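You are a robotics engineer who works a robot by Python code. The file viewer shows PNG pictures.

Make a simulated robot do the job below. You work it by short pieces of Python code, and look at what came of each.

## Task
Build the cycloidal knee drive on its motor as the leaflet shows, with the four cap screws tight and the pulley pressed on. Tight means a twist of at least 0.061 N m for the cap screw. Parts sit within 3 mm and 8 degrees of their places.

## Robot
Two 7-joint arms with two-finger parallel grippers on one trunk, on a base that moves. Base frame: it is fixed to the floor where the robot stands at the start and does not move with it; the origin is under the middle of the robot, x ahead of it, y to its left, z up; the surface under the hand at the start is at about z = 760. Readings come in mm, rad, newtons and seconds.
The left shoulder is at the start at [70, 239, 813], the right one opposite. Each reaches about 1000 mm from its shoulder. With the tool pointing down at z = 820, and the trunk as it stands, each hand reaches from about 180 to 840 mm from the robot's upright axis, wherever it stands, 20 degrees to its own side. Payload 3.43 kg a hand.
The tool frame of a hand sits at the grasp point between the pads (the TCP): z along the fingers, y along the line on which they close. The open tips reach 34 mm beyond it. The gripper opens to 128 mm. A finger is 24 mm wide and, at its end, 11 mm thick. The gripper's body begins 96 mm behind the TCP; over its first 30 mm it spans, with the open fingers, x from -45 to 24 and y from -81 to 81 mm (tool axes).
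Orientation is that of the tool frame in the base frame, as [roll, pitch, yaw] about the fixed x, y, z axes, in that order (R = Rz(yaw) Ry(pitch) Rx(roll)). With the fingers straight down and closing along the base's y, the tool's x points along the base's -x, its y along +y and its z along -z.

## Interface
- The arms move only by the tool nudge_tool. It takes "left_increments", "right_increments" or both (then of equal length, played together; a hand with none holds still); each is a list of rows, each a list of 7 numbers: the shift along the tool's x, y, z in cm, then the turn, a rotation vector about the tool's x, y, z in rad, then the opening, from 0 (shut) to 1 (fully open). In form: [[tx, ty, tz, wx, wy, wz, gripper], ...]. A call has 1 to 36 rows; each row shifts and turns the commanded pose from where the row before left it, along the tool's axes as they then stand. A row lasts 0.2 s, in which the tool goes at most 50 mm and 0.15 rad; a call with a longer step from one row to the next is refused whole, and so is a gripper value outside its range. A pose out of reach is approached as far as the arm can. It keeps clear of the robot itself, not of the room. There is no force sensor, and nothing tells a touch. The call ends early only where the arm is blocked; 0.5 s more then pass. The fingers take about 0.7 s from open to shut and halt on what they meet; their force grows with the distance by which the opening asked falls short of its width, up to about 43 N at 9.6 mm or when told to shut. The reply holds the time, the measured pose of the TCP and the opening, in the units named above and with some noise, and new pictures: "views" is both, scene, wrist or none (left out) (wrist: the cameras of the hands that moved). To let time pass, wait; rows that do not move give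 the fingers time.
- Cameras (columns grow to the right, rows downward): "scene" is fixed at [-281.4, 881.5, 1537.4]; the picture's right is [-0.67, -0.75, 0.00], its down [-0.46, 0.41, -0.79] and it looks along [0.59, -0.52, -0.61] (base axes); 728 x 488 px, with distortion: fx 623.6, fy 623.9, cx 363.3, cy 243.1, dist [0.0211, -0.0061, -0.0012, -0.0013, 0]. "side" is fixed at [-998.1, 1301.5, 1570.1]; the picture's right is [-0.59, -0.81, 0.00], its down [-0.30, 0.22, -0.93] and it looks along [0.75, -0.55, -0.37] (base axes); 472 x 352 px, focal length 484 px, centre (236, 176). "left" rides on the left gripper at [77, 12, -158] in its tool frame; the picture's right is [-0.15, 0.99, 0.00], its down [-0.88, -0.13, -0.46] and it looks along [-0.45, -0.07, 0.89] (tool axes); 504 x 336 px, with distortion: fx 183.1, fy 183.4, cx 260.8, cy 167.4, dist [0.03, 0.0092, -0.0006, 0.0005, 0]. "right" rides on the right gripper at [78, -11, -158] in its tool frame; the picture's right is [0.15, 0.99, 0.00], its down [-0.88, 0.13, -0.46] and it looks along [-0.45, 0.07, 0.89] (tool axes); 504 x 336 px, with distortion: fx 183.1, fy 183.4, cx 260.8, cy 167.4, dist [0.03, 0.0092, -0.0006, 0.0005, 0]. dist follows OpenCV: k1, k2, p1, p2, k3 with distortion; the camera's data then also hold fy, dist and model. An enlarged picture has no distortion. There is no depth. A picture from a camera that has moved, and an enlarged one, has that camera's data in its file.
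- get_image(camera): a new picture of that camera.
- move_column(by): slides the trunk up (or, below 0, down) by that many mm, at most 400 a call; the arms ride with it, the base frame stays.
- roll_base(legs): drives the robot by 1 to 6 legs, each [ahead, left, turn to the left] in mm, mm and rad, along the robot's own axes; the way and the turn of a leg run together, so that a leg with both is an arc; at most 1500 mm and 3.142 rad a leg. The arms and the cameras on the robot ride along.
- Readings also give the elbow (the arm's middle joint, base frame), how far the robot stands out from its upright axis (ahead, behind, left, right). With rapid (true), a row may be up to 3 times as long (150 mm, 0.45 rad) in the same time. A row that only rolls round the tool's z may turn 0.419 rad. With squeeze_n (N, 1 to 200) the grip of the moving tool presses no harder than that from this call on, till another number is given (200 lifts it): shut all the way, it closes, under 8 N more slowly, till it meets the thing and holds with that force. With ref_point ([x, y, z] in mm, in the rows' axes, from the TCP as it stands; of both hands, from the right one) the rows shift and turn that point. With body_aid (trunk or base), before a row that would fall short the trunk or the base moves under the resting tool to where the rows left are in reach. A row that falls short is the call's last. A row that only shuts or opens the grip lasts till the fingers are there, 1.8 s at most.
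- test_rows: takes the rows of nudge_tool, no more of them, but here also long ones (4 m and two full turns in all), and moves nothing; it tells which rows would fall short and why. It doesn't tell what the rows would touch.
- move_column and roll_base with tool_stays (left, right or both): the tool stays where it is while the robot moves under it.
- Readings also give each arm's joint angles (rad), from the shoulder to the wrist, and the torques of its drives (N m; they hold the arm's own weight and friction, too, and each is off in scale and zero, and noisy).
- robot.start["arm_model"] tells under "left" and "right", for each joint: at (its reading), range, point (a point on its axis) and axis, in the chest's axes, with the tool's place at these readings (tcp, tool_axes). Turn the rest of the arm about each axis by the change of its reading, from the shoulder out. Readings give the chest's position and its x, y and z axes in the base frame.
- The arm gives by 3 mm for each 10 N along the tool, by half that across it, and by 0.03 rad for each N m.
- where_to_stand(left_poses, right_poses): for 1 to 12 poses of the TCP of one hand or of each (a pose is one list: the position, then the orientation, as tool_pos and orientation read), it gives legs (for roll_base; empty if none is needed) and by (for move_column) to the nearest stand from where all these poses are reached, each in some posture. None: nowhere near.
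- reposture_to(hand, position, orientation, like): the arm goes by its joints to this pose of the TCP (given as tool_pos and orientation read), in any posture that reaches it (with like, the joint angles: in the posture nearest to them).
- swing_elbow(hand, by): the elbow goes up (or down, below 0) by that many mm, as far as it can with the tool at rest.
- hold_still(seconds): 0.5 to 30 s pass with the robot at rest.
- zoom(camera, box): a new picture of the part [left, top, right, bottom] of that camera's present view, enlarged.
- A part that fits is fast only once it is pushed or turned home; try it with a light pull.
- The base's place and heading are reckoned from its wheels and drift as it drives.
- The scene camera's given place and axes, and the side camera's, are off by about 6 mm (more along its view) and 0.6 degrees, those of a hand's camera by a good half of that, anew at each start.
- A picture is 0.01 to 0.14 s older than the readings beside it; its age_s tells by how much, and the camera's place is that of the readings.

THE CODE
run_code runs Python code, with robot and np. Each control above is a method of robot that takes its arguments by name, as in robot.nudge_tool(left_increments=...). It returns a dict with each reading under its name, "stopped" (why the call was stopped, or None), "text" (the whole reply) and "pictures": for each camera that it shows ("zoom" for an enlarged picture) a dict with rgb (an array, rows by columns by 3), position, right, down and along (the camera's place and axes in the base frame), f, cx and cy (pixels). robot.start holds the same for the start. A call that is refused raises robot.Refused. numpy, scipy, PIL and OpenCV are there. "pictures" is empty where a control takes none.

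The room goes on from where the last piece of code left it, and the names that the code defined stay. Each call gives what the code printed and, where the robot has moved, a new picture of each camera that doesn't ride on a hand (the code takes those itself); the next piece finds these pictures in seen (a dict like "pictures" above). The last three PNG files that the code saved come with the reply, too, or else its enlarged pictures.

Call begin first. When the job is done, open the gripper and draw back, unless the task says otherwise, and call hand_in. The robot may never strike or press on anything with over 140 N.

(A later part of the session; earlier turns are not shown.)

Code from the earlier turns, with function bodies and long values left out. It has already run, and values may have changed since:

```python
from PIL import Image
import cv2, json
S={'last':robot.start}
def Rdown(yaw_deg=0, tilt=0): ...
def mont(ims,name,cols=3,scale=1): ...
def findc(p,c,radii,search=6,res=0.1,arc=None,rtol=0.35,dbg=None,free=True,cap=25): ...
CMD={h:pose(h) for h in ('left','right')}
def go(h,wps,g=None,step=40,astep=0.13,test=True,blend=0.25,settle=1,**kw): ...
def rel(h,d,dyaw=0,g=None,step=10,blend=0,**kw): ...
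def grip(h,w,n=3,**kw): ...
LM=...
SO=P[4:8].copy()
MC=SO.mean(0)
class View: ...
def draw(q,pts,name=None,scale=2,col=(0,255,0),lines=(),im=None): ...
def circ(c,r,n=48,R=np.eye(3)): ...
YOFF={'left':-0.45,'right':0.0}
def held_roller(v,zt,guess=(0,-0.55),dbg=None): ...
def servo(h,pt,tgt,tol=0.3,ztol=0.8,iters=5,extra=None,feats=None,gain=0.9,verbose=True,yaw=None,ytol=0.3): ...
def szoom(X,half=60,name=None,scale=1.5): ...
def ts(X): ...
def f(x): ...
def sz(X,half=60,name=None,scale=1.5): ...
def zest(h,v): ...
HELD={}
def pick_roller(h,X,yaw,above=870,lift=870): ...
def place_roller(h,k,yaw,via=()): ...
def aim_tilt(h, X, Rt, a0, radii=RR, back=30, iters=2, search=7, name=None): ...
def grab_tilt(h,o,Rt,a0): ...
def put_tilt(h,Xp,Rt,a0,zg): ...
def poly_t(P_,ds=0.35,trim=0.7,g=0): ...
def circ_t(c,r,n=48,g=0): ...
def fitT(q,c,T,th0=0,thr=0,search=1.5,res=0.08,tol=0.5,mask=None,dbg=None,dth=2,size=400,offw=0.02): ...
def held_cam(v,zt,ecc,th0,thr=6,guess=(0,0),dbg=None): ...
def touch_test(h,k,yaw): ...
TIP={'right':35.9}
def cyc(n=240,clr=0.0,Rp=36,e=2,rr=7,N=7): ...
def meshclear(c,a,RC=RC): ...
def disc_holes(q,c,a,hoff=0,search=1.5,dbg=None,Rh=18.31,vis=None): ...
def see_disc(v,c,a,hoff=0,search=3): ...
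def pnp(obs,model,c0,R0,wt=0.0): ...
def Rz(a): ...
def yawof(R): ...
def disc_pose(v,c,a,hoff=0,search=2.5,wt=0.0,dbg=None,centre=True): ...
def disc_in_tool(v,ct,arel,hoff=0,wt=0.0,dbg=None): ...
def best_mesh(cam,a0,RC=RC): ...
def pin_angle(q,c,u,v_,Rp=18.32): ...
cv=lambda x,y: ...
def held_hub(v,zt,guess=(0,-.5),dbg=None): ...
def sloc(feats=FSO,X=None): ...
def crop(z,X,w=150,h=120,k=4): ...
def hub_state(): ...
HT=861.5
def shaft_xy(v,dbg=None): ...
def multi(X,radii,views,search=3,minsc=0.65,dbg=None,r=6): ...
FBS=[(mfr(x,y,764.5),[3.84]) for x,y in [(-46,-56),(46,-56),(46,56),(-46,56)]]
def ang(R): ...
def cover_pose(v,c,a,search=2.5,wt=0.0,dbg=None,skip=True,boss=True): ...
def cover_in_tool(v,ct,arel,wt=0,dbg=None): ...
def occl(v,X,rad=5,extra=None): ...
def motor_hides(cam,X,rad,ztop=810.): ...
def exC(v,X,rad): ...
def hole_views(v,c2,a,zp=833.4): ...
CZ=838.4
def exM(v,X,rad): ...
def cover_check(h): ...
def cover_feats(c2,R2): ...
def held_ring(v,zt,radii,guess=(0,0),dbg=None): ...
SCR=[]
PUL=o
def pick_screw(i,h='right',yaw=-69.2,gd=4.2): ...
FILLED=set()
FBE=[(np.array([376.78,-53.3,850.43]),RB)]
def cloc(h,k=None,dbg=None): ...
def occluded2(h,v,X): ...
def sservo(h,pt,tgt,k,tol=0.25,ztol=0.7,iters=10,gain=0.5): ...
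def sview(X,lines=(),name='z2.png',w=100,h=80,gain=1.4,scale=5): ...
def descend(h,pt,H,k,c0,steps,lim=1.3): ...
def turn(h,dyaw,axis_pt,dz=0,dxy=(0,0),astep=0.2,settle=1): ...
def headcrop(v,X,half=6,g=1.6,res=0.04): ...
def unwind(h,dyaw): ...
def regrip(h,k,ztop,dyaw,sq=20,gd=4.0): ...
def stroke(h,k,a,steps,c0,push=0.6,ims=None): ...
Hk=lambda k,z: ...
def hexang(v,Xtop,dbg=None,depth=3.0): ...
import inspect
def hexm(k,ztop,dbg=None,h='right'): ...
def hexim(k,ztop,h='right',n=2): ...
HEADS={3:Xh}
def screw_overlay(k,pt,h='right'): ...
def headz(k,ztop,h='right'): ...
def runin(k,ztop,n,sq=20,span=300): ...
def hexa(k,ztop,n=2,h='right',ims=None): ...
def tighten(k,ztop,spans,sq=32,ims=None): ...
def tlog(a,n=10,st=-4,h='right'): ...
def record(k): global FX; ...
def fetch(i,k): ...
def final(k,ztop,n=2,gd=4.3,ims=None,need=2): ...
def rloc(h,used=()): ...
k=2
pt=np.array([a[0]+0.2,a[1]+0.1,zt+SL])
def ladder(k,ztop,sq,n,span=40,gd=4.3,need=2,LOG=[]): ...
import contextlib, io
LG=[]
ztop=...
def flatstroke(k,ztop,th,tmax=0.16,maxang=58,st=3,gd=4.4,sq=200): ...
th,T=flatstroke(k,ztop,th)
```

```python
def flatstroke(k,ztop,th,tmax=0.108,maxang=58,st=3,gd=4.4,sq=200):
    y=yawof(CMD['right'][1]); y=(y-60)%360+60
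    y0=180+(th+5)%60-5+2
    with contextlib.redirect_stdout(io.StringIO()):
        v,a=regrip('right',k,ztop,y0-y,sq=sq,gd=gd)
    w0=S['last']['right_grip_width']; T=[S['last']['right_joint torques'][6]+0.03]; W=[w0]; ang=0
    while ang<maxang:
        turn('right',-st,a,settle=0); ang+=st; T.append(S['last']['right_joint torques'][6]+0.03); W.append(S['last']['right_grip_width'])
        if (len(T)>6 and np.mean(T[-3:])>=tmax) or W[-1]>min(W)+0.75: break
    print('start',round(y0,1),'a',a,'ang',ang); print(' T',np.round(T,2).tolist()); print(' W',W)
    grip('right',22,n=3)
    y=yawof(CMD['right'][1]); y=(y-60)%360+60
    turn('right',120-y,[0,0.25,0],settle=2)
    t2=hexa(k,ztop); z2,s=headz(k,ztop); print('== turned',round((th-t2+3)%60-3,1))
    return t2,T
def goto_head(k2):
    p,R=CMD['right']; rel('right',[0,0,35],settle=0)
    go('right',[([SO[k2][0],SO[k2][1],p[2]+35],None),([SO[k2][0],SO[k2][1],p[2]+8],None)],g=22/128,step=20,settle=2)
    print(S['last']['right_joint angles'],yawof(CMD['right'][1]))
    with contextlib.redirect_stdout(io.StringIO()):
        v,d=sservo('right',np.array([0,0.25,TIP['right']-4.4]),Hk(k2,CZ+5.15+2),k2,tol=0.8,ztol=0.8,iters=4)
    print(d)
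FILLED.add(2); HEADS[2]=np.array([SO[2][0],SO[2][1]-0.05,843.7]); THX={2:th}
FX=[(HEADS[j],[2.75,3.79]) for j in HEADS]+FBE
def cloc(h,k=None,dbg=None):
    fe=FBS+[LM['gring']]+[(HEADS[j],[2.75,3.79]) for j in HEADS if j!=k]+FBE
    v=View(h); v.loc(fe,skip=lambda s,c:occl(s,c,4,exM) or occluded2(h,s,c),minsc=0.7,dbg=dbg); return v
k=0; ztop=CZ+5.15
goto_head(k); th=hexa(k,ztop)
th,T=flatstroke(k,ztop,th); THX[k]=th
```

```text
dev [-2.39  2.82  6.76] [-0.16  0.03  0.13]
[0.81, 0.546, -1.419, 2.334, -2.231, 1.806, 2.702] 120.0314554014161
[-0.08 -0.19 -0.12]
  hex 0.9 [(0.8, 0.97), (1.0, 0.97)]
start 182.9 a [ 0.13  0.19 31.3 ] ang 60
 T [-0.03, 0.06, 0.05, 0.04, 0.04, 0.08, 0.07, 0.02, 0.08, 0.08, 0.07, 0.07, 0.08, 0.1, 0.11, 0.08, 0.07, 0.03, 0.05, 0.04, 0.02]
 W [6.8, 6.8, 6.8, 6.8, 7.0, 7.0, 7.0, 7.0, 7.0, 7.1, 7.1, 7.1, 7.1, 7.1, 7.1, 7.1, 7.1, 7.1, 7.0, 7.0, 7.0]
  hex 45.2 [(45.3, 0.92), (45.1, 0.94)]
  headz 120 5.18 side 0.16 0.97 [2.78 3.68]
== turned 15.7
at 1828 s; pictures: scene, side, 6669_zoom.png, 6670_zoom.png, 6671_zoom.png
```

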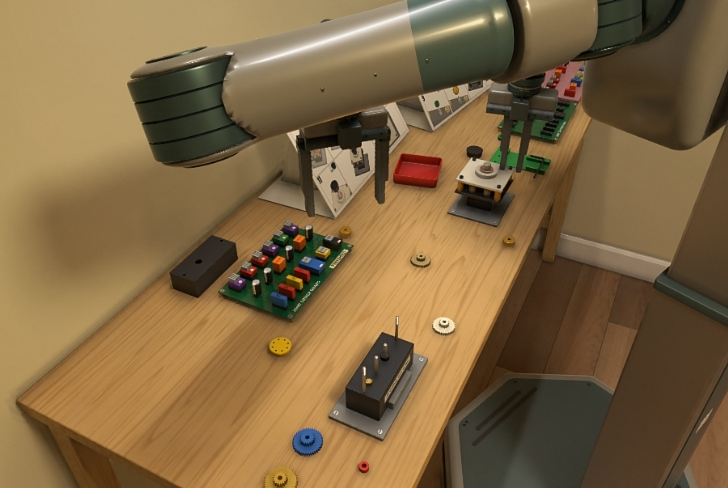

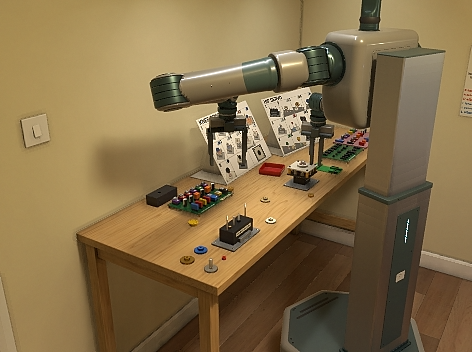

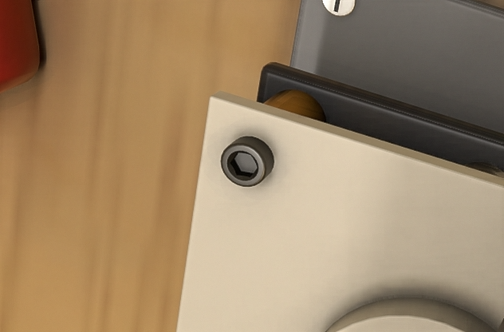

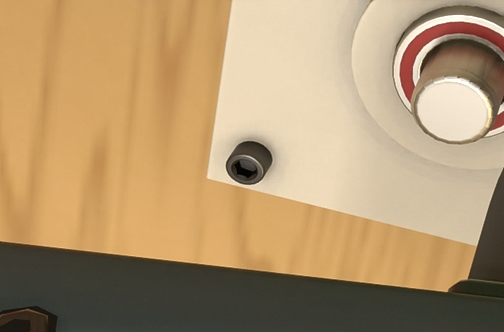

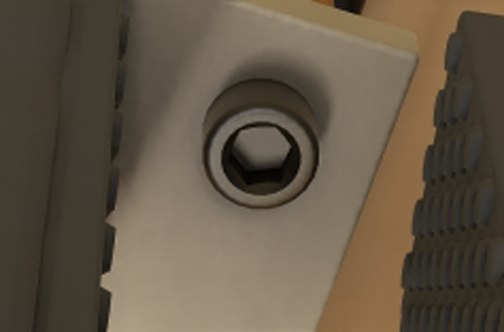

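```python
th,T=flatstroke(k,ztop,th,gd=3.4); THX[k]=th
```

```text
start 227.2 a [-0.13  0.26 32.68] ang 57
 T [-0.06, 0.07, 0.07, 0.08, 0.08, 0.11, 0.08, 0.11, 0.1, 0.1, 0.09, 0.09, 0.11, 0.09, 0.11, 0.11, 0.09, 0.12, 0.11, 0.11]
 W [6.2, 6.2, 6.2, 6.3, 6.3, 6.4, 6.4, 6.4, 6.4, 6.4, 6.4, 6.1, 6.1, 6.1, 6.2, 6.4, 6.2, 6.6, 6.6, 6.5]
  hex 5.8 [(5.9, 0.94), (5.6, 0.94)]
  headz 120 5.39 side 0.14 0.96 [2.77 3.8 ]
== turned 39.4
at 1850 s; pictures: scene, side, 6739_zoom.png, 6740_zoom.png, 6741_zoom.png
```

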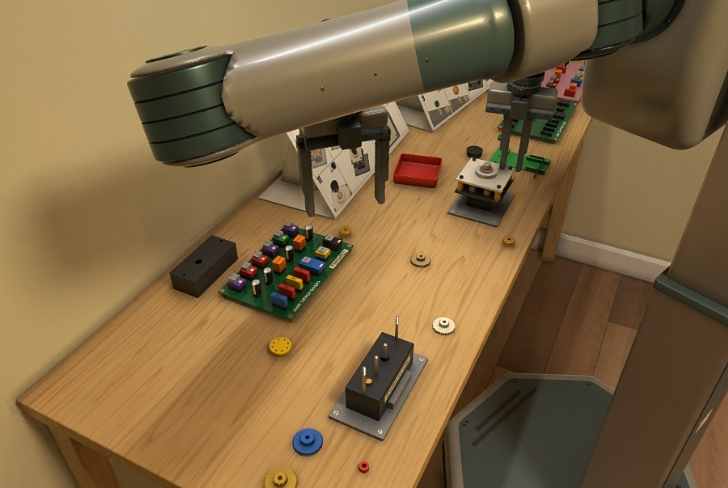

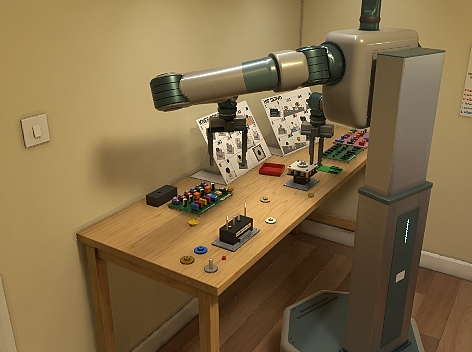

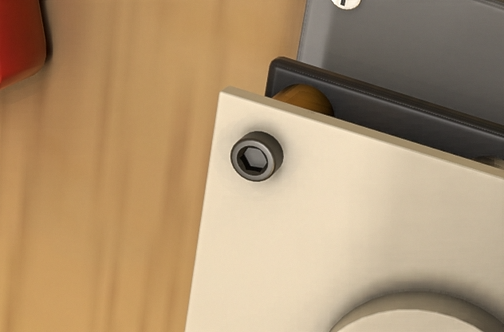

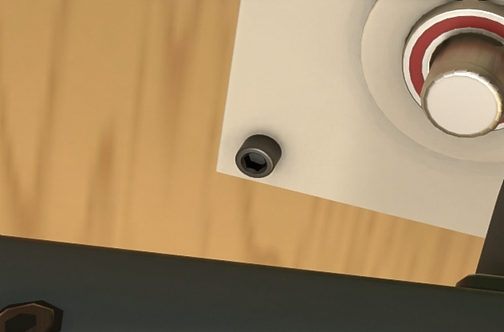

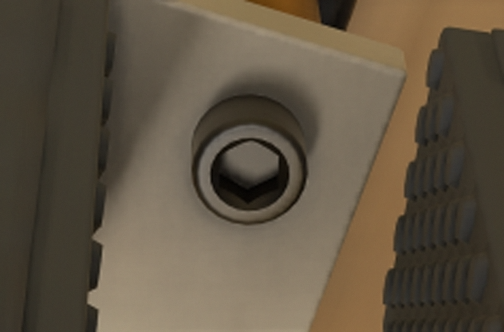

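```python
for k in (1,3):
    goto_head(k); th=hexa(k,ztop)
    for it in range(2):
        th,T=flatstroke(k,ztop,th,gd=3.4); THX[k]=th
        if np.mean(T[-3:])>=0.10: break
print(THX)
Image.fromarray(headcrop(cloc('right',k),Hk(k,ztop))).save('m.png')
```

```text
dev [-2.63  2.14  3.62] [-0.02 -0.12  0.24]
[0.803, 0.346, -1.482, 2.295, -2.26, 1.881, 2.848] 120.06013830285244
[-0.07 -0.04  0.09]
  hex 1.5 [(1.1, 0.9), (1.8, 0.94)]
start 183.5 a [ 0.31  0.27 32.66] ang 57
 T [-0.06, 0.04, 0.07, 0.1, 0.11, 0.09, 0.08, 0.08, 0.09, 0.08, 0.06, 0.11, 0.1, 0.07, 0.08, 0.09, 0.08, 0.1, 0.13, 0.11]
 W [6.0, 6.0, 6.0, 6.0, 6.0, 6.0, 6.0, 6.0, 6.0, 6.1, 6.1, 6.1, 6.1, 6.1, 6.1, 6.1, 6.1, 6.0, 6.4, 6.4]
  hex 14.7 [(14.4, 0.92), (15.0, 0.92)]
  headz 121 5.1 side 0.12 0.97 [2.78 3.76]
== turned 46.8
[0.885, 0.478, -1.374, 2.122, -2.171, 1.751, 2.573] 120.00283928747255
[-0.03  0.04 -0.54]
  hex 27.8 [(27.7, 0.98), (27.8, 0.98)]
start 209.8 a [ 0.14  0.19 32.49] ang 60
 T [-0.05, 0.08, 0.09, 0.09, 0.11, 0.09, 0.09, 0.12, 0.1, 0.1, 0.09, 0.1, 0.09, 0.1, 0.08, 0.09, 0.1, 0.09, 0.08, 0.07, 0.08]
 W [6.1, 6.1, 6.1, 6.1, 6.1, 6.1, 6.2, 6.2, 6.2, 6.2, 6.7, 6.7, 6.8, 6.8, 6.7, 6.7, 6.6, 6.7, 6.7, 6.8, 6.8]
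  hex 55.3 [(54.5, 0.94), (56.1, 0.96)]
  headz 120 5.57 side 0.18 0.97 [2.77 3.81]
== turned 32.4
start 177.3 a [ 0.26  0.26 32.59] ang 18
 T [-0.06, 0.07, 0.08, 0.13, 0.11, 0.13, 0.14]
 W [6.1, 6.1, 6.1, 6.3, 6.0, 6.5, 6.6]
  hex 48.8 [(48.9, 0.97), (48.8, 0.97)]
  headz 120 5.58 side 0.16 0.97 [2.78 3.81]
== turned 6.5
{2: np.float64(13.360748927498879), 0: np.float64(5.750000000000001), 1: np.float64(14.7), 3: np.float64(48.849999999999994)}
at 1917 s; pictures: scene, side, m.png
```

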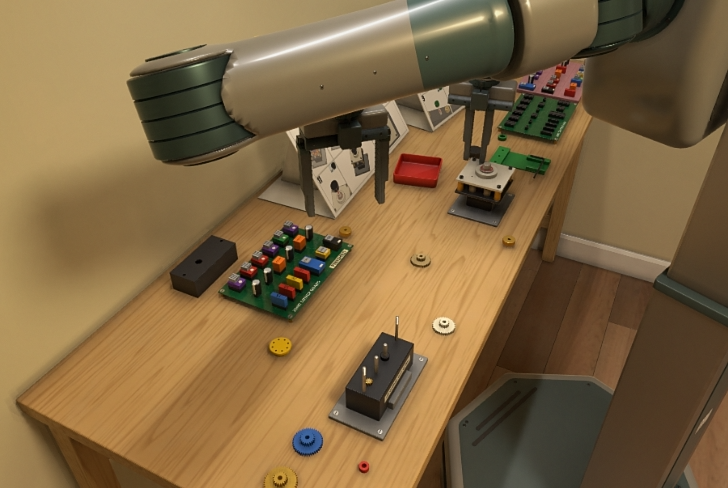

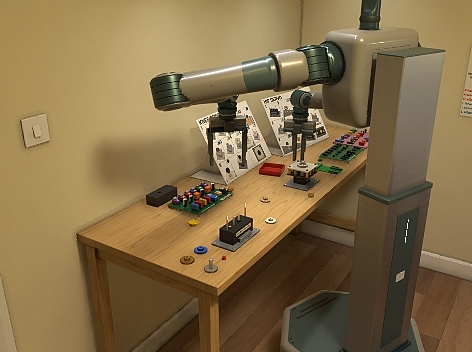

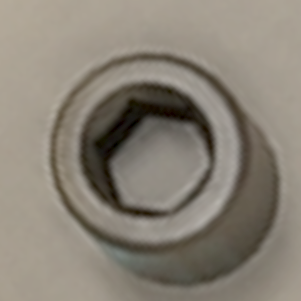

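```python
grip('right',50,n=2); rel('right',[0,0,45],settle=0); unwind('right',180)
import os,glob
print(os.getcwd(),[f for f in sorted(os.listdir('.')) if 'zoom' not in f][:80])
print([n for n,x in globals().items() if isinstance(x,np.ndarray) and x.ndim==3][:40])
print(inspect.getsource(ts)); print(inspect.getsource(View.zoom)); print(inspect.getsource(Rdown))
print(CMD['right'][0],yawof(CMD['right'][1]))
```

```text
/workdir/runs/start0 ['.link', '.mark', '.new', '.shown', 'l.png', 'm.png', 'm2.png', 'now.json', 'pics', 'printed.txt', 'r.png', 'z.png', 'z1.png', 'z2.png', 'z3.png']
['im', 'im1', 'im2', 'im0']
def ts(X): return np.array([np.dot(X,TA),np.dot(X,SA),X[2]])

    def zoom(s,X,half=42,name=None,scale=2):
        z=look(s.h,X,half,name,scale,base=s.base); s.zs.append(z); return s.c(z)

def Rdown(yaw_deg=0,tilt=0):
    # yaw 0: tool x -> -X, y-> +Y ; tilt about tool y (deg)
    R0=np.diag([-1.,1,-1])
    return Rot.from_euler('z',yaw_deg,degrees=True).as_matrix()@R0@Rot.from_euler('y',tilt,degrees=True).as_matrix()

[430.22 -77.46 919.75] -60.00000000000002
at 1922 s; pictures: scene, side
```

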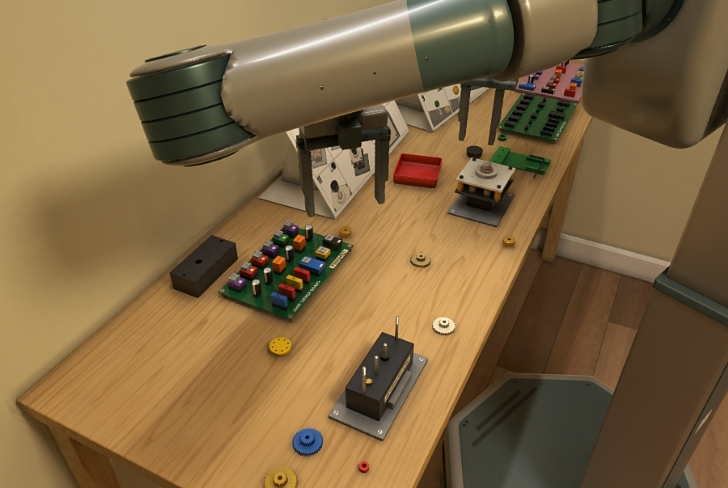

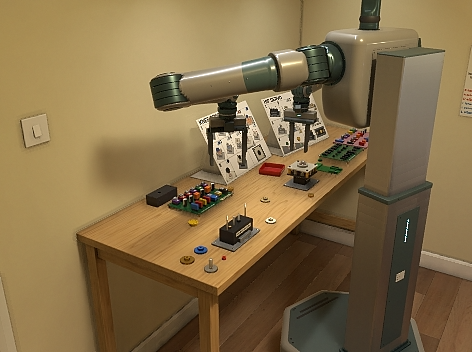

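```python
go('right',[([430,-77,950],Rdown(-20)),([450,20,950],Rdown(21))],g=100/128,step=25,settle=3)
r=robot.get_image(camera='right'); Image.fromarray(r['pictures']['right']['rgb']).resize((1008,672)).save('m.png')
```

```text
at 1925 s; pictures: scene, side, m.png
```

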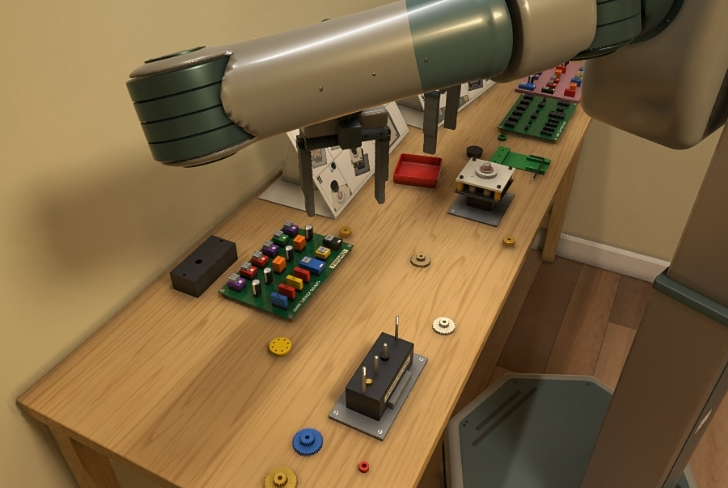

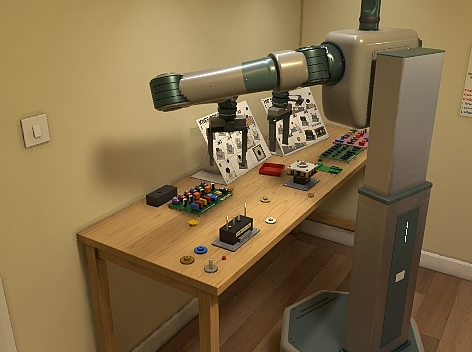

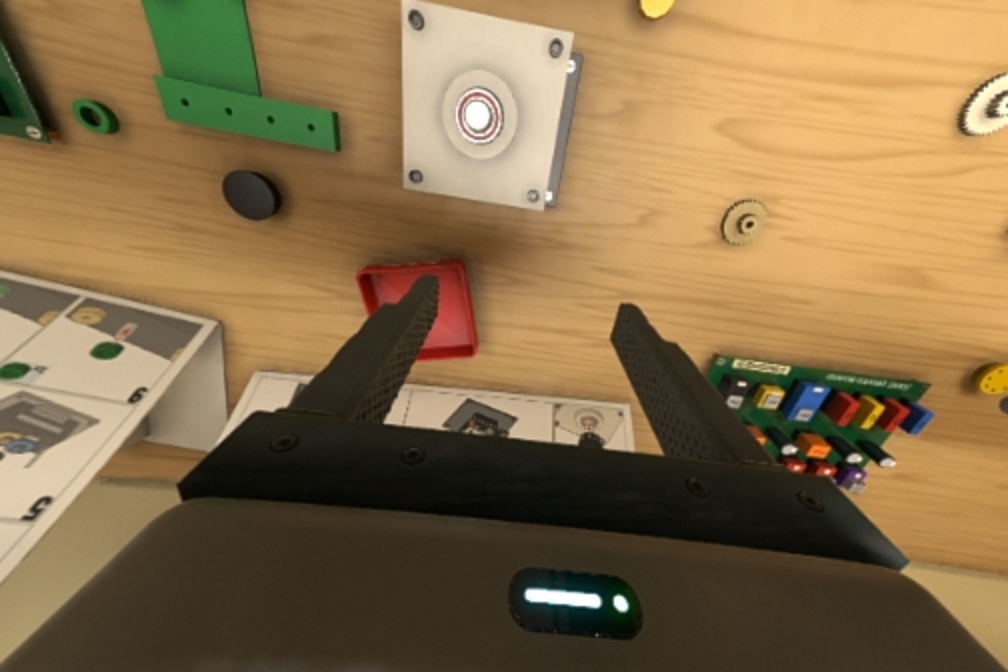

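```python
go('right',[([480,50,930],Rdown(21,-38))],g=1.0,step=25,settle=3)
r=robot.get_image(camera='right'); Image.fromarray(r['pictures']['right']['rgb'][::-1,::-1]).resize((1008,672)).save('m.png')
```

```text
at 1927 s; pictures: scene, side, m.png
```

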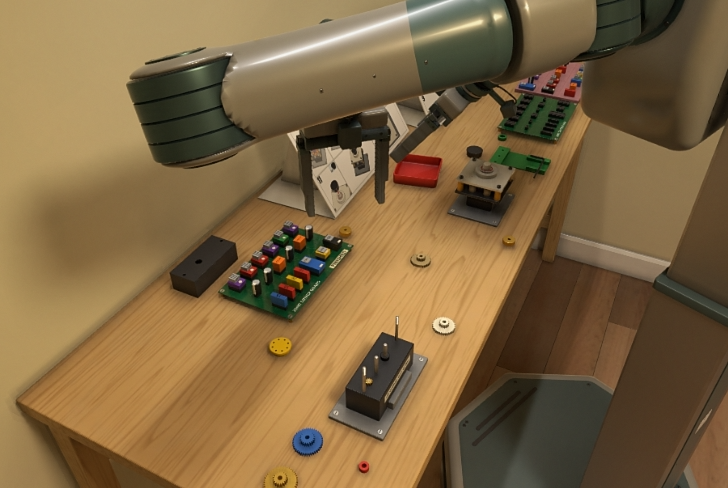

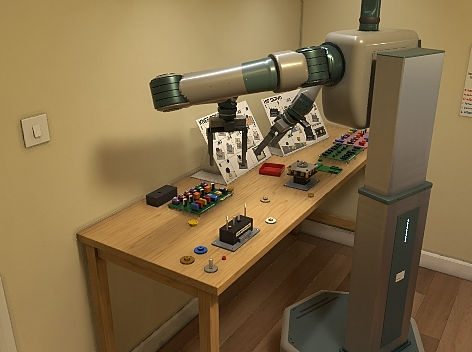

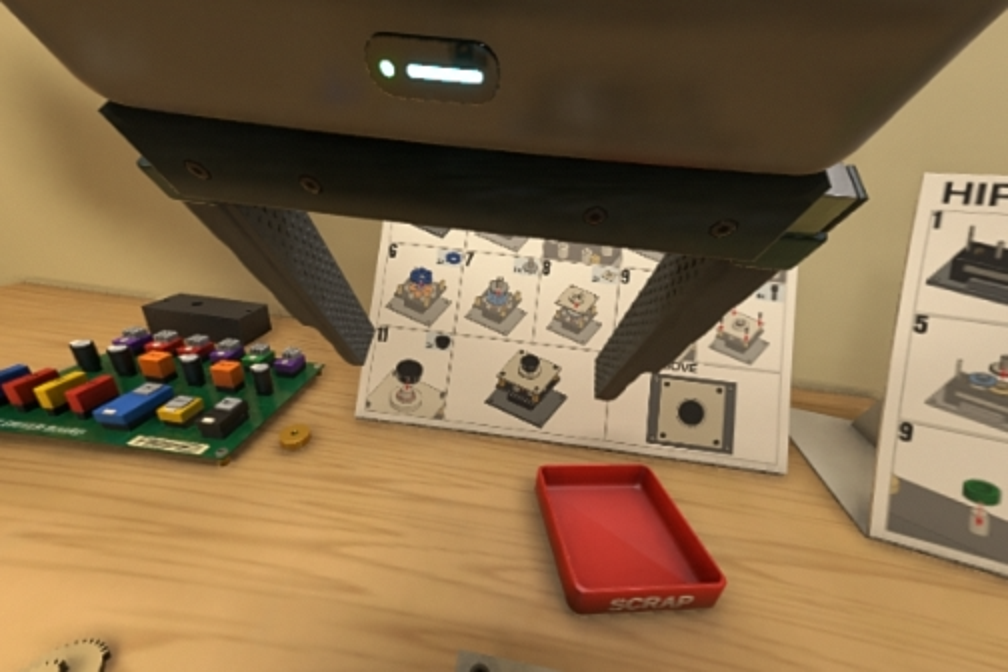

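```python
def zr(box):
    l,t,r_,b=[x/2 for x in box]; z=robot.zoom(camera='right',box=[int(504-r_),int(336-b),int(504-l),int(336-t)])['pictures']['zoom']['rgb'][::-1,::-1]
    return cv2.resize(np.ascontiguousarray(z),None,fx=2,fy=2,interpolation=cv2.INTER_CUBIC)
Image.fromarray(zr([335,320,485,425])).save('m.png')
Image.fromarray(zr([450,330,610,435])).save('m2.png')
Image.fromarray(zr([660,275,820,380])).save('z.png')
```

```text
at 1927 s; pictures: m.png, m2.png, z.png
```

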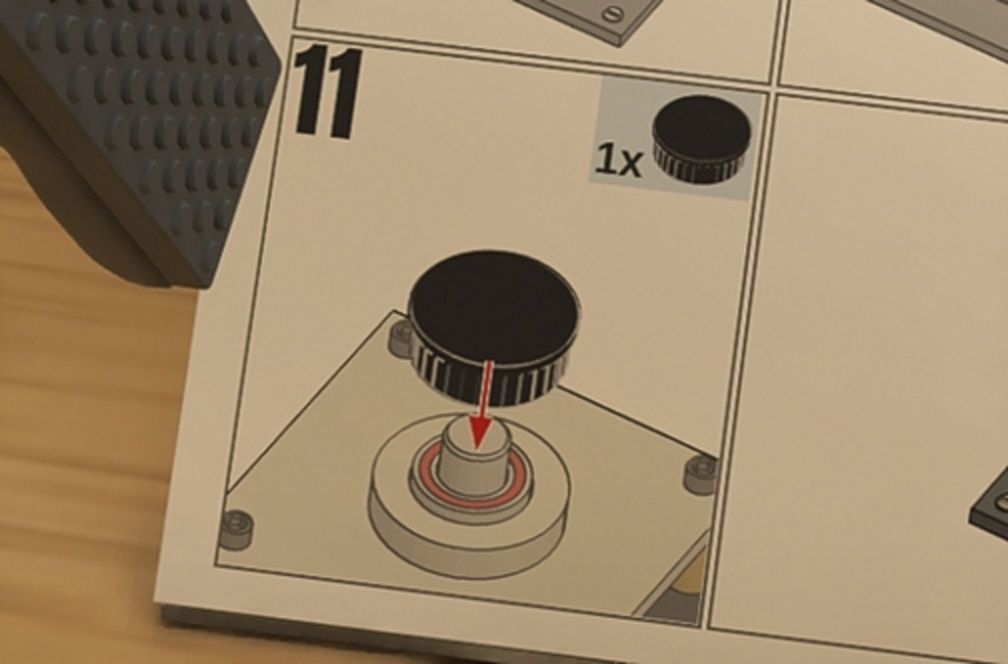

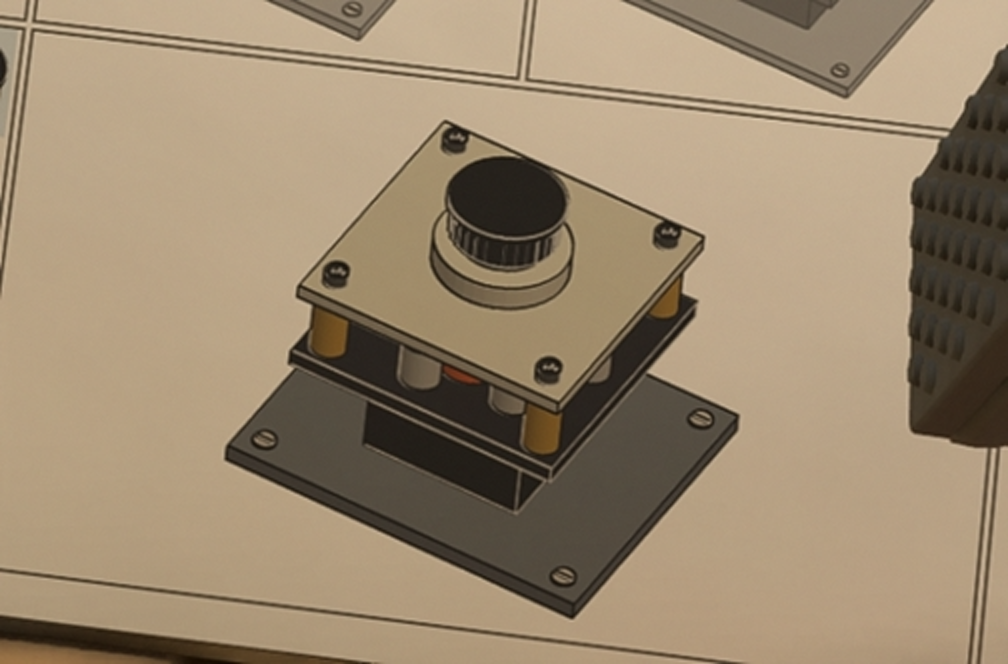

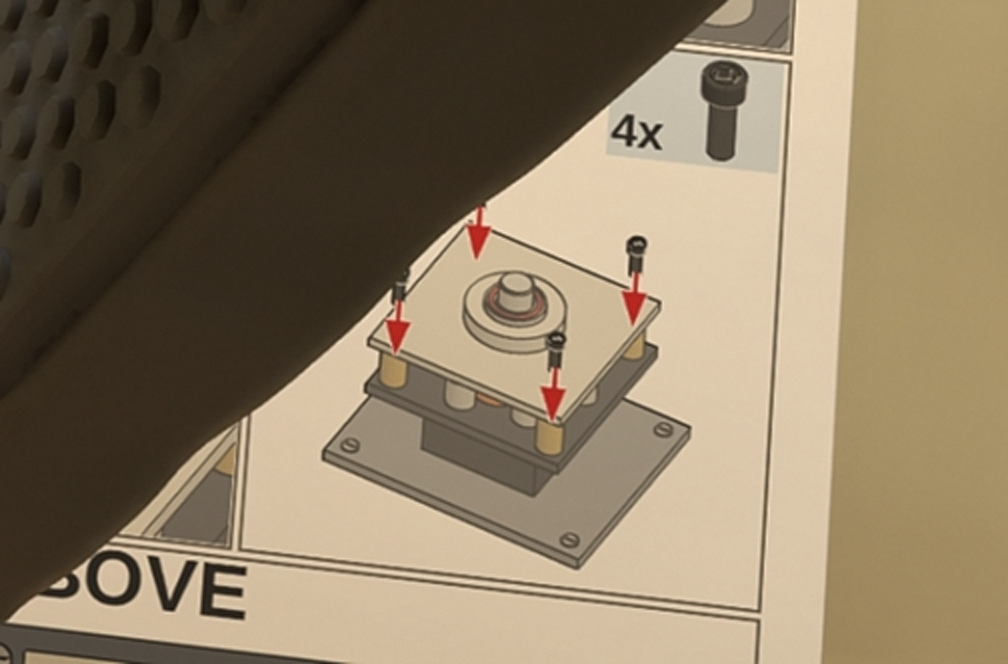

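```python
go('right',[([450,20,950],Rdown(21)),([PUL[0],PUL[1],950],Rdown(20.8))],g=60/128,step=25,settle=0)
go('right',[([PUL[0],PUL[1],845],Rdown(20.8))],step=20,settle=3)
FRH=[(np.array([SCR[i][0],SCR[i][1],769.7]),[2.61]) for i in range(4)]
FX=[(HEADS[j],[2.75,3.79]) for j in HEADS]
v=rloc('right',range(4)); print(v.n,v.e)
dbg=[]; q=v.zoom(PUL,28); o,rr,s=findc(q,PUL,[19.9],search=3,rtol=0.6,dbg=dbg); print(o,rr,s,PUL)
q=dict(q); q['rgb']=(255*(q['rgb']/255.)**0.55).astype(np.uint8)
draw(q,[],'m.png',scale=2,lines=[circ(o,rr[0])])
z=sview(PUL-[0,0,5],name='z2.png',w=70,h=50,scale=7,gain=2.2)
```

```text
8 0.08178260666474962
[ 526.73 -205.52  771.02] [20.06] 0.9031161069869995 [ 526.85 -206.57  771.02]
 scene 2 [ 0.16 -0.56] [0.33 0.05]
at 1933 s; pictures: scene, side, m.png, z2.png
```

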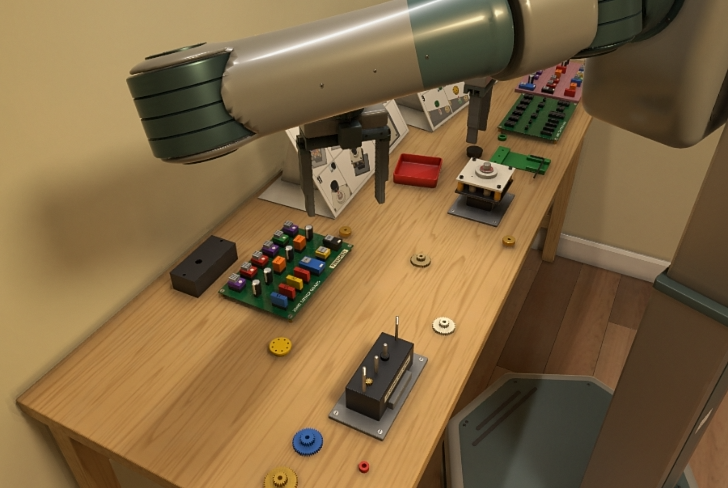

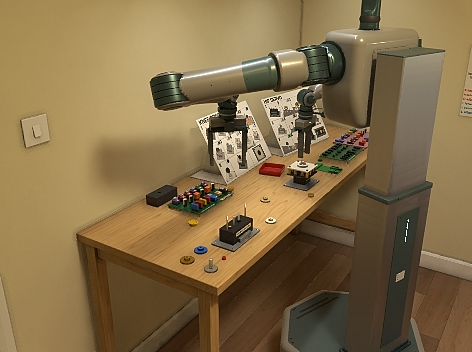

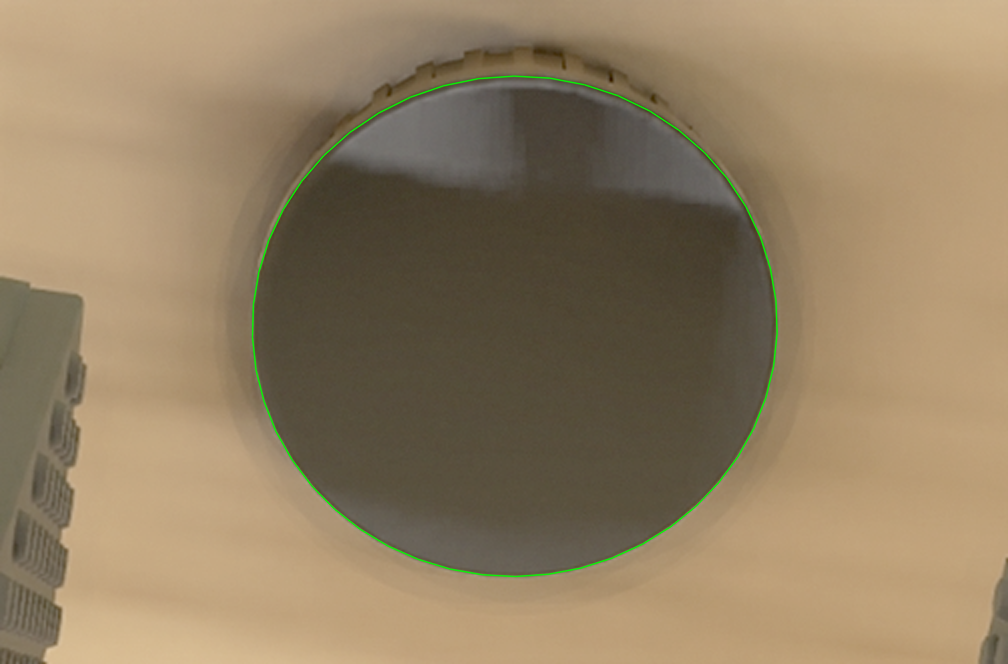

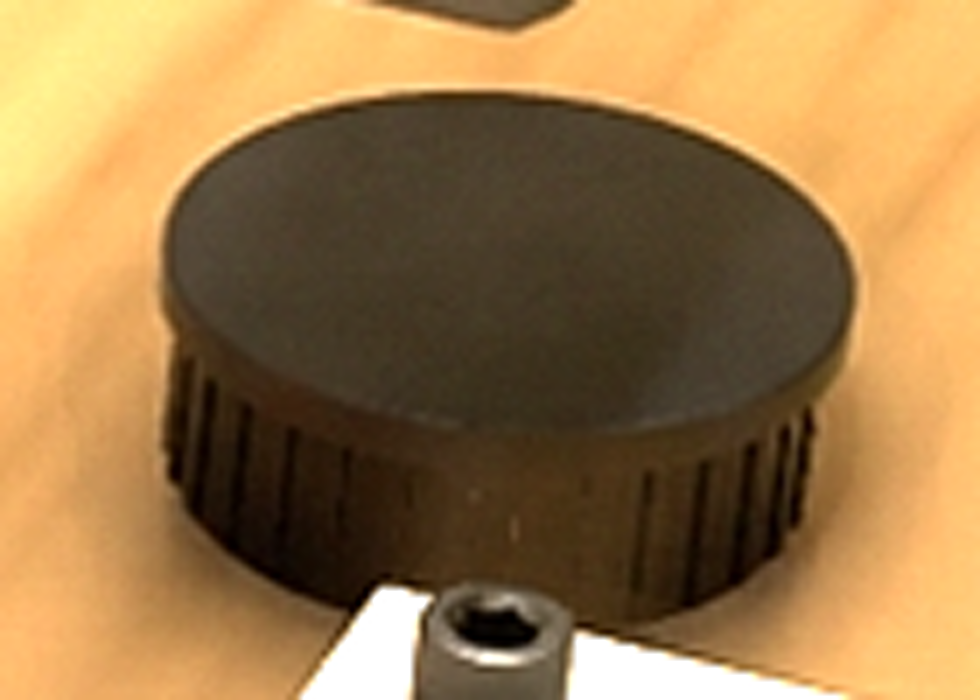

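```python
h='right'; X=o.copy(); zt=TIP[h]-9
grip(h,52,n=2)
for it in range(7):
    v=rloc(h,range(4)); p,R=v.tcp(); o,rr,s=findc(v.zoom(X,26),X,[20.0],search=2.5,rtol=0.5)
    if s<0.5: o=X
    d=o-(p+R@[0,YOFF[h],zt]); dt=R.T@d; print(' aim',v.n,round(s,2),o-X,dt)
    if it and abs(dt[0])<0.5 and abs(dt[1])<0.5 and abs(dt[2])<0.7: break
    if it==0: rel(h,d+[0,0,14],step=8,settle=2)
    else: rel(h,d*(1 if abs(d[2])>3 else 0.6),step=5,settle=2)
gw=grip(h,0,n=6,squeeze_n=30)
v=rloc(h,range(4)); zt=v.tcp()[0][2]-X[2]; print('w',gw,'zt',zt, v.tcp()[1][:,2])
a0,rr,s=held_ring(v,zt,[20.0],guess=(0,YOFF[h])); print(a0,rr,s)
rel(h,[0,0,10],step=3,settle=0); rel(h,[0,0,40],step=10,settle=2)
v=View(h); a,rr,s=held_ring(v,zt,[20.0],guess=(0,YOFF[h])); print('held',a,rr,s,S['last'][h+'_grip_width'])
HELD[h]=dict(zt=zt,a=a)
v=rloc(h,range(4)); p,R=v.tcp(); top=p+R@a
q=dict(v.zoom(top,30)); q['rgb']=(255*(q['rgb']/255.)**0.55).astype(np.uint8); draw(q,[],'m.png',scale=2,lines=[circ(top,20)])
z=sview(top-[0,0,5],lines=[circ(top,20),circ(top-[0,0,13],18.5)],name='z2.png',w=70,h=50,scale=7,gain=2.2)
```

```text
aim 8 0.98 [-0.05 -0.02  0.  ] [-1.84 -1.03 48.47]
 aim 8 0.91 [-0.   -0.02  0.  ] [ 1.18  0.79 14.69]
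 aim 7 0.85 [-0.03  0.11  0.  ] [ 0.15  1.04 -0.45]
 aim 7 0.87 [-0.   0.1  0. ] [-0.19  0.4  -0.49]
w 38.6 zt 25.956448596789528 [ 0.  0. -1.]
[-0.08  0.59 25.96] [19.94] 0.76
held [ 0.14  0.52 25.96] [20.15] 0.84 38.6
 scene 2 [ 0.2  -0.55] [0.33 0.06]
at 1942 s; pictures: scene, side, m.png, z2.png
```

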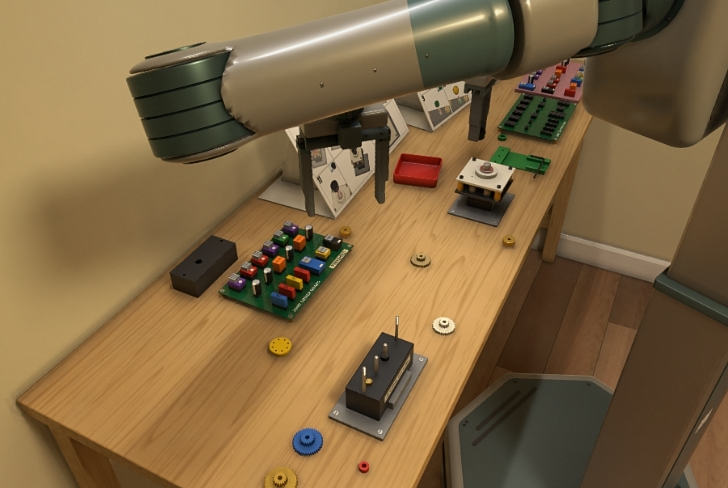

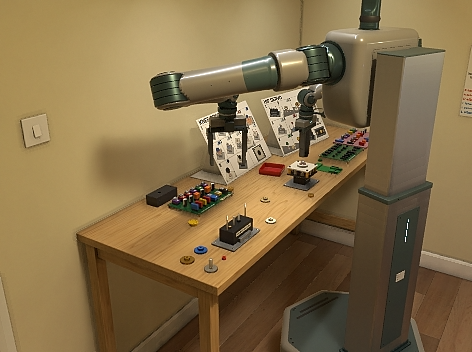

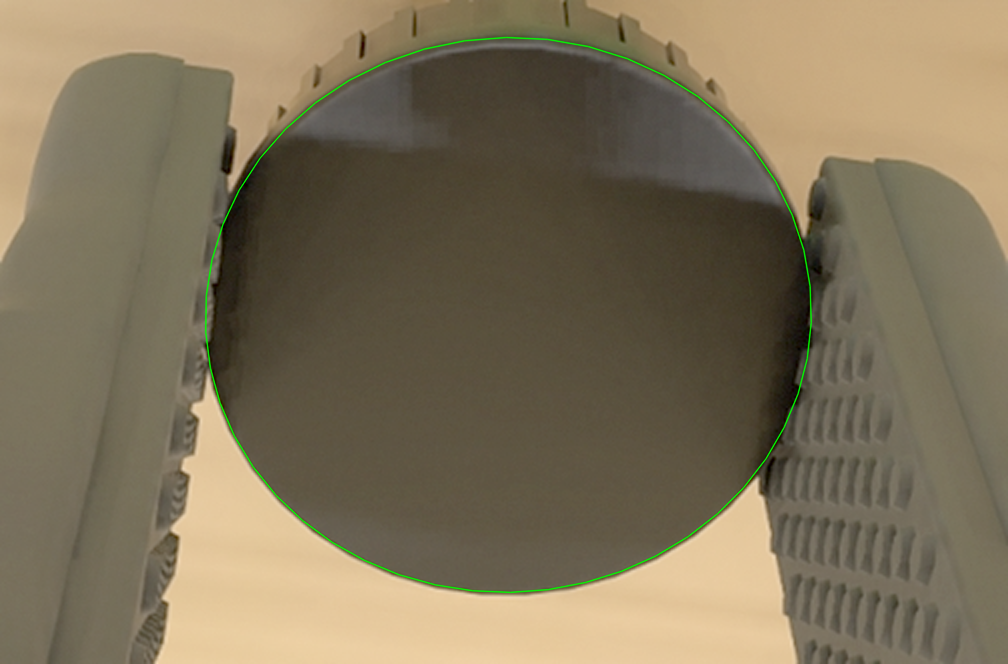

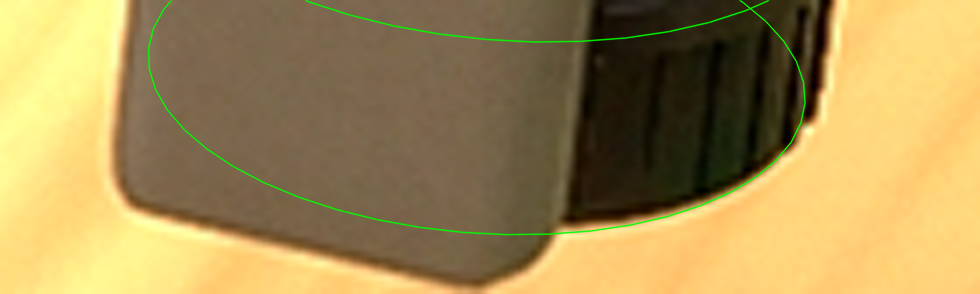

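```python
p,R=CMD[h]
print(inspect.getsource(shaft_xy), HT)
go(h,[([p[0],p[1],935],None),([MC[0],MC[1],935],Rdown(-40))],step=20,settle=2)
def ploc():
    fe=FBS+[LM['gring']]+[(HEADS[j],[2.75,3.79]) for j in HEADS]+FRH
    v=View(h); v.loc(fe,skip=lambda s,c:occl(s,c,4,exM) or occluded2(h,s,c),minsc=0.7); return v
v=ploc(); print(v.n,v.e); p,R=v.tcp(); a,rr,s=held_ring(v,zt,[20.0],guess=a[:2]); print(a,rr,s); top=p+R@a; print(top)
print('shaft',shaft_xy(v))
q=dict(v.zoom(top-[0,0,20],40)); q['rgb']=(255*(q['rgb']/255.)**0.7).astype(np.uint8); draw(q,[],'m.png',scale=2,lines=[circ(top,20),circ(top-[0,0,13],18.5),circ([MC[0],MC[1],HT],8)])
z=sview(top-[0,0,22],lines=[circ(top,20),circ(top-[0,0,13],18.5),circ([MC[0],MC[1],HT],8)],name='z2.png',w=75,h=75,scale=6,gain=1.8)
```

```text
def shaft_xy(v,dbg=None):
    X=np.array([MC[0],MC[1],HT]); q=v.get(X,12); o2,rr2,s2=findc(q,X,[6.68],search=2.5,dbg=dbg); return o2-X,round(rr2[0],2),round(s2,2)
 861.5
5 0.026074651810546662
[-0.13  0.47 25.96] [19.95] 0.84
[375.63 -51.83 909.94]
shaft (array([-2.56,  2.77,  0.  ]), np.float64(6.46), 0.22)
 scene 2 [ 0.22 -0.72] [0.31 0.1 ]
at 1945 s; pictures: scene, side, m.png, z2.png
```

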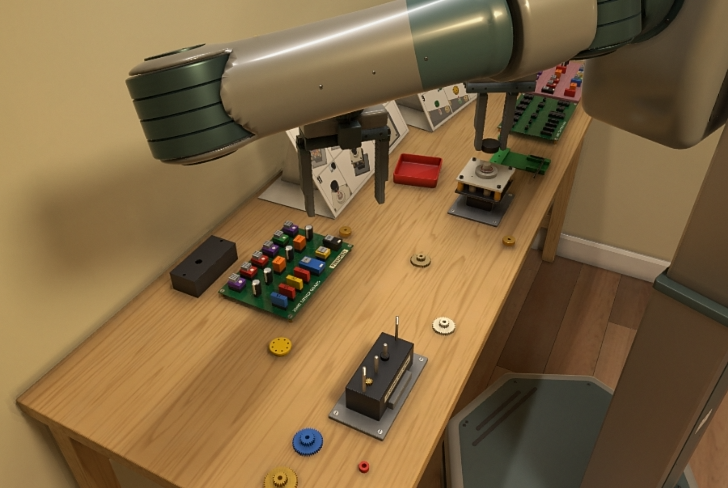

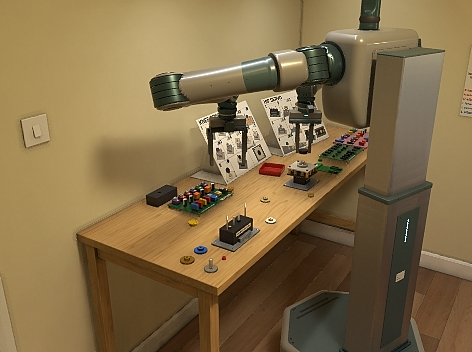

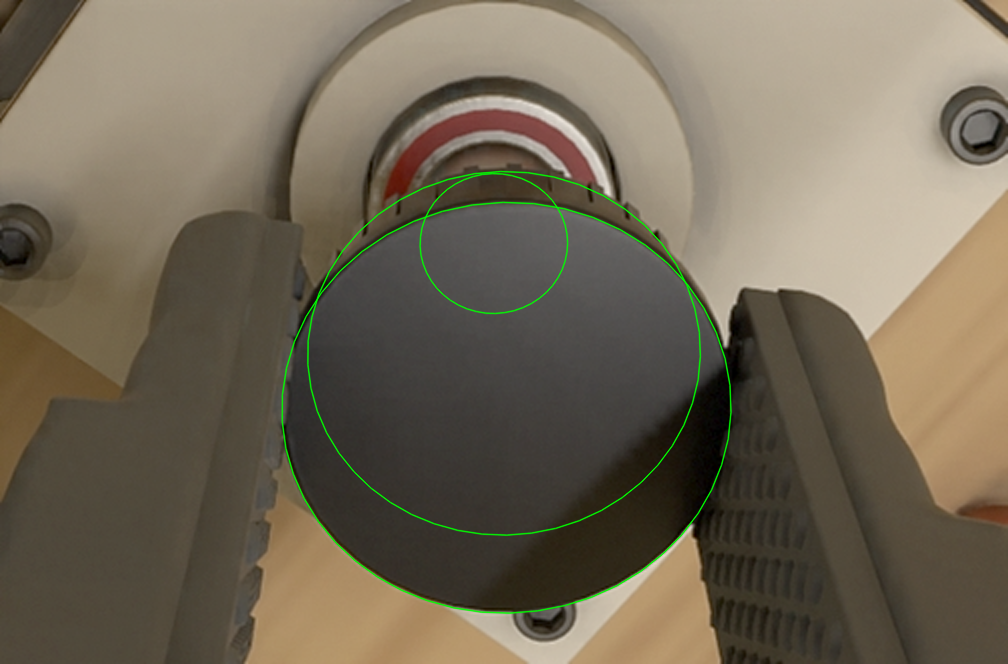

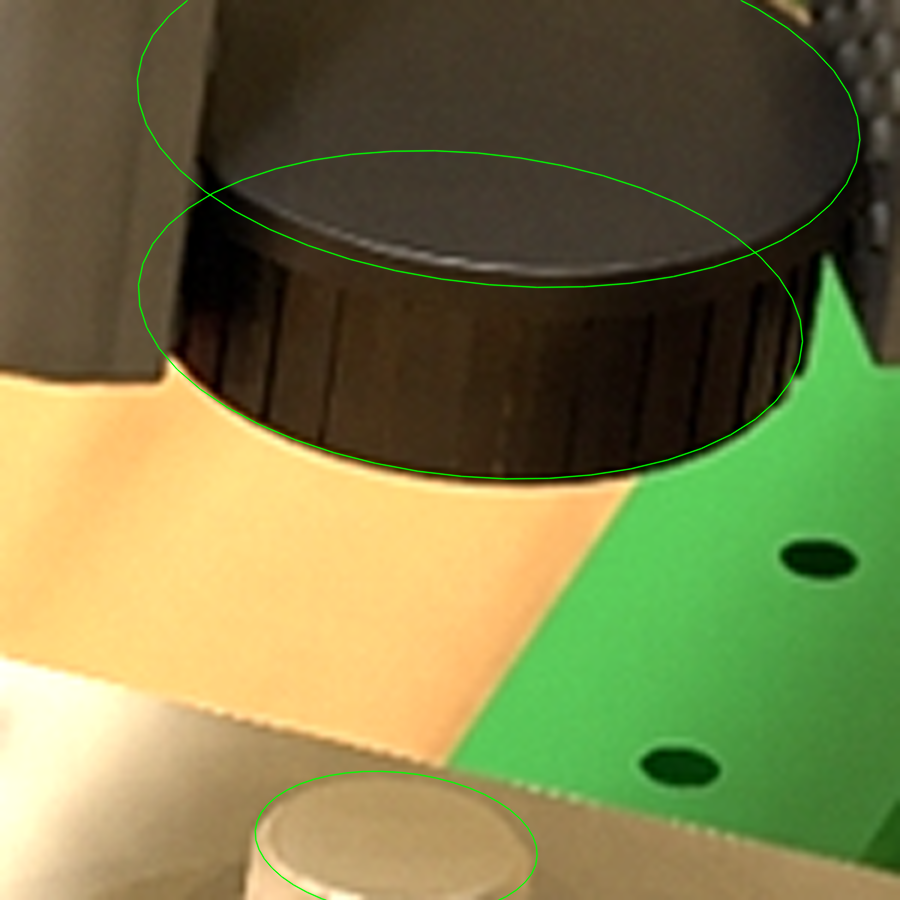

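```python
u=np.array([np.cos(np.deg2rad(-40)),np.sin(np.deg2rad(-40)),0])
rel(h,u*22,settle=2)
v=ploc(); dbg=[]; v.zoom([MC[0],MC[1],HT],12); s1=shaft_xy(v,dbg); print(v.n,s1)
v=ploc(); v.zoom([MC[0],MC[1],HT],12); s2=shaft_xy(v,dbg); print(v.n,s2)
mont(dbg,'m2.png')
SH=np.array([MC[0],MC[1],HT])+(s1[0]+s2[0])/2*np.array([1,1,0]); print(SH)
rel(h,-u*22,settle=0); rel(h,[0,0,-22],settle=2)
PH=13.5
def pservo(tgt,tol=0.2,ztol=0.7,iters=10):
    for i in range(iters):
        v=ploc(); p,R=v.tcp(); d=np.array(tgt)-(p+R@pt); print('  servo n',v.n,round(v.e,3),d)
        if v.n<2: raise RuntimeError('few')
        if (np.linalg.norm(d[:2])<tol and abs(d[2])<ztol) or i==iters-1: break
        g=0.85 if np.linalg.norm(d[:2])>1.2 else 0.5
        rel(h,d*[g,g,0.8 if abs(d[2])>ztol*0.7 else 0],settle=2)
    return v,d
pt=np.array([a[0],a[1]-0.05,zt+PH])
v,d=pservo(SH+[0,0,2.0]); p,R=v.tcp(); top=p+R@a; print(R[:,2],held_ring(v,zt,[20.0],guess=a[:2]))
z=sview(top-[0,0,14],lines=[circ(top,20),circ(top-[0,0,PH],18.5),circ(SH-[0,0,11],12.42)],name='z2.png',w=75,h=65,scale=6,gain=1.8)
```

```text
5 (array([ 0.33, -0.09,  0.  ]), np.float64(6.62), 1.0)
5 (array([ 0.34, -0.07,  0.  ]), np.float64(6.64), 1.0)
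[376.78 -53.   861.5 ]
  servo n 5 0.04 [  0.64  -0.9  -10.47]
  servo n 5 0.039 [ 0.02  0.33 -2.22]
  servo n 5 0.046 [ 0.06 -0.41 -0.18]
  servo n 5 0.045 [ 0.32 -0.52 -0.05]
  servo n 5 0.045 [ 0.3  -0.51 -0.07]
  servo n 5 0.047 [ 0.29 -0.49 -0.07]
  servo n 5 0.035 [-0.15  0.82  0.68]
  servo n 5 0.049 [ 0.4   0.06 -0.53]
  servo n 5 0.043 [-0.25 -0.01 -0.39]
  servo n 5 0.044 [ 0.03  0.49 -0.12]
[ 0. -0. -1.] (array([-0.16,  0.55, 25.96]), array([19.91]), 0.84)
 scene 2 [ 0.21 -0.72] [0.3 0.1]
at 1955 s; pictures: scene, side, m2.png, z2.png
```

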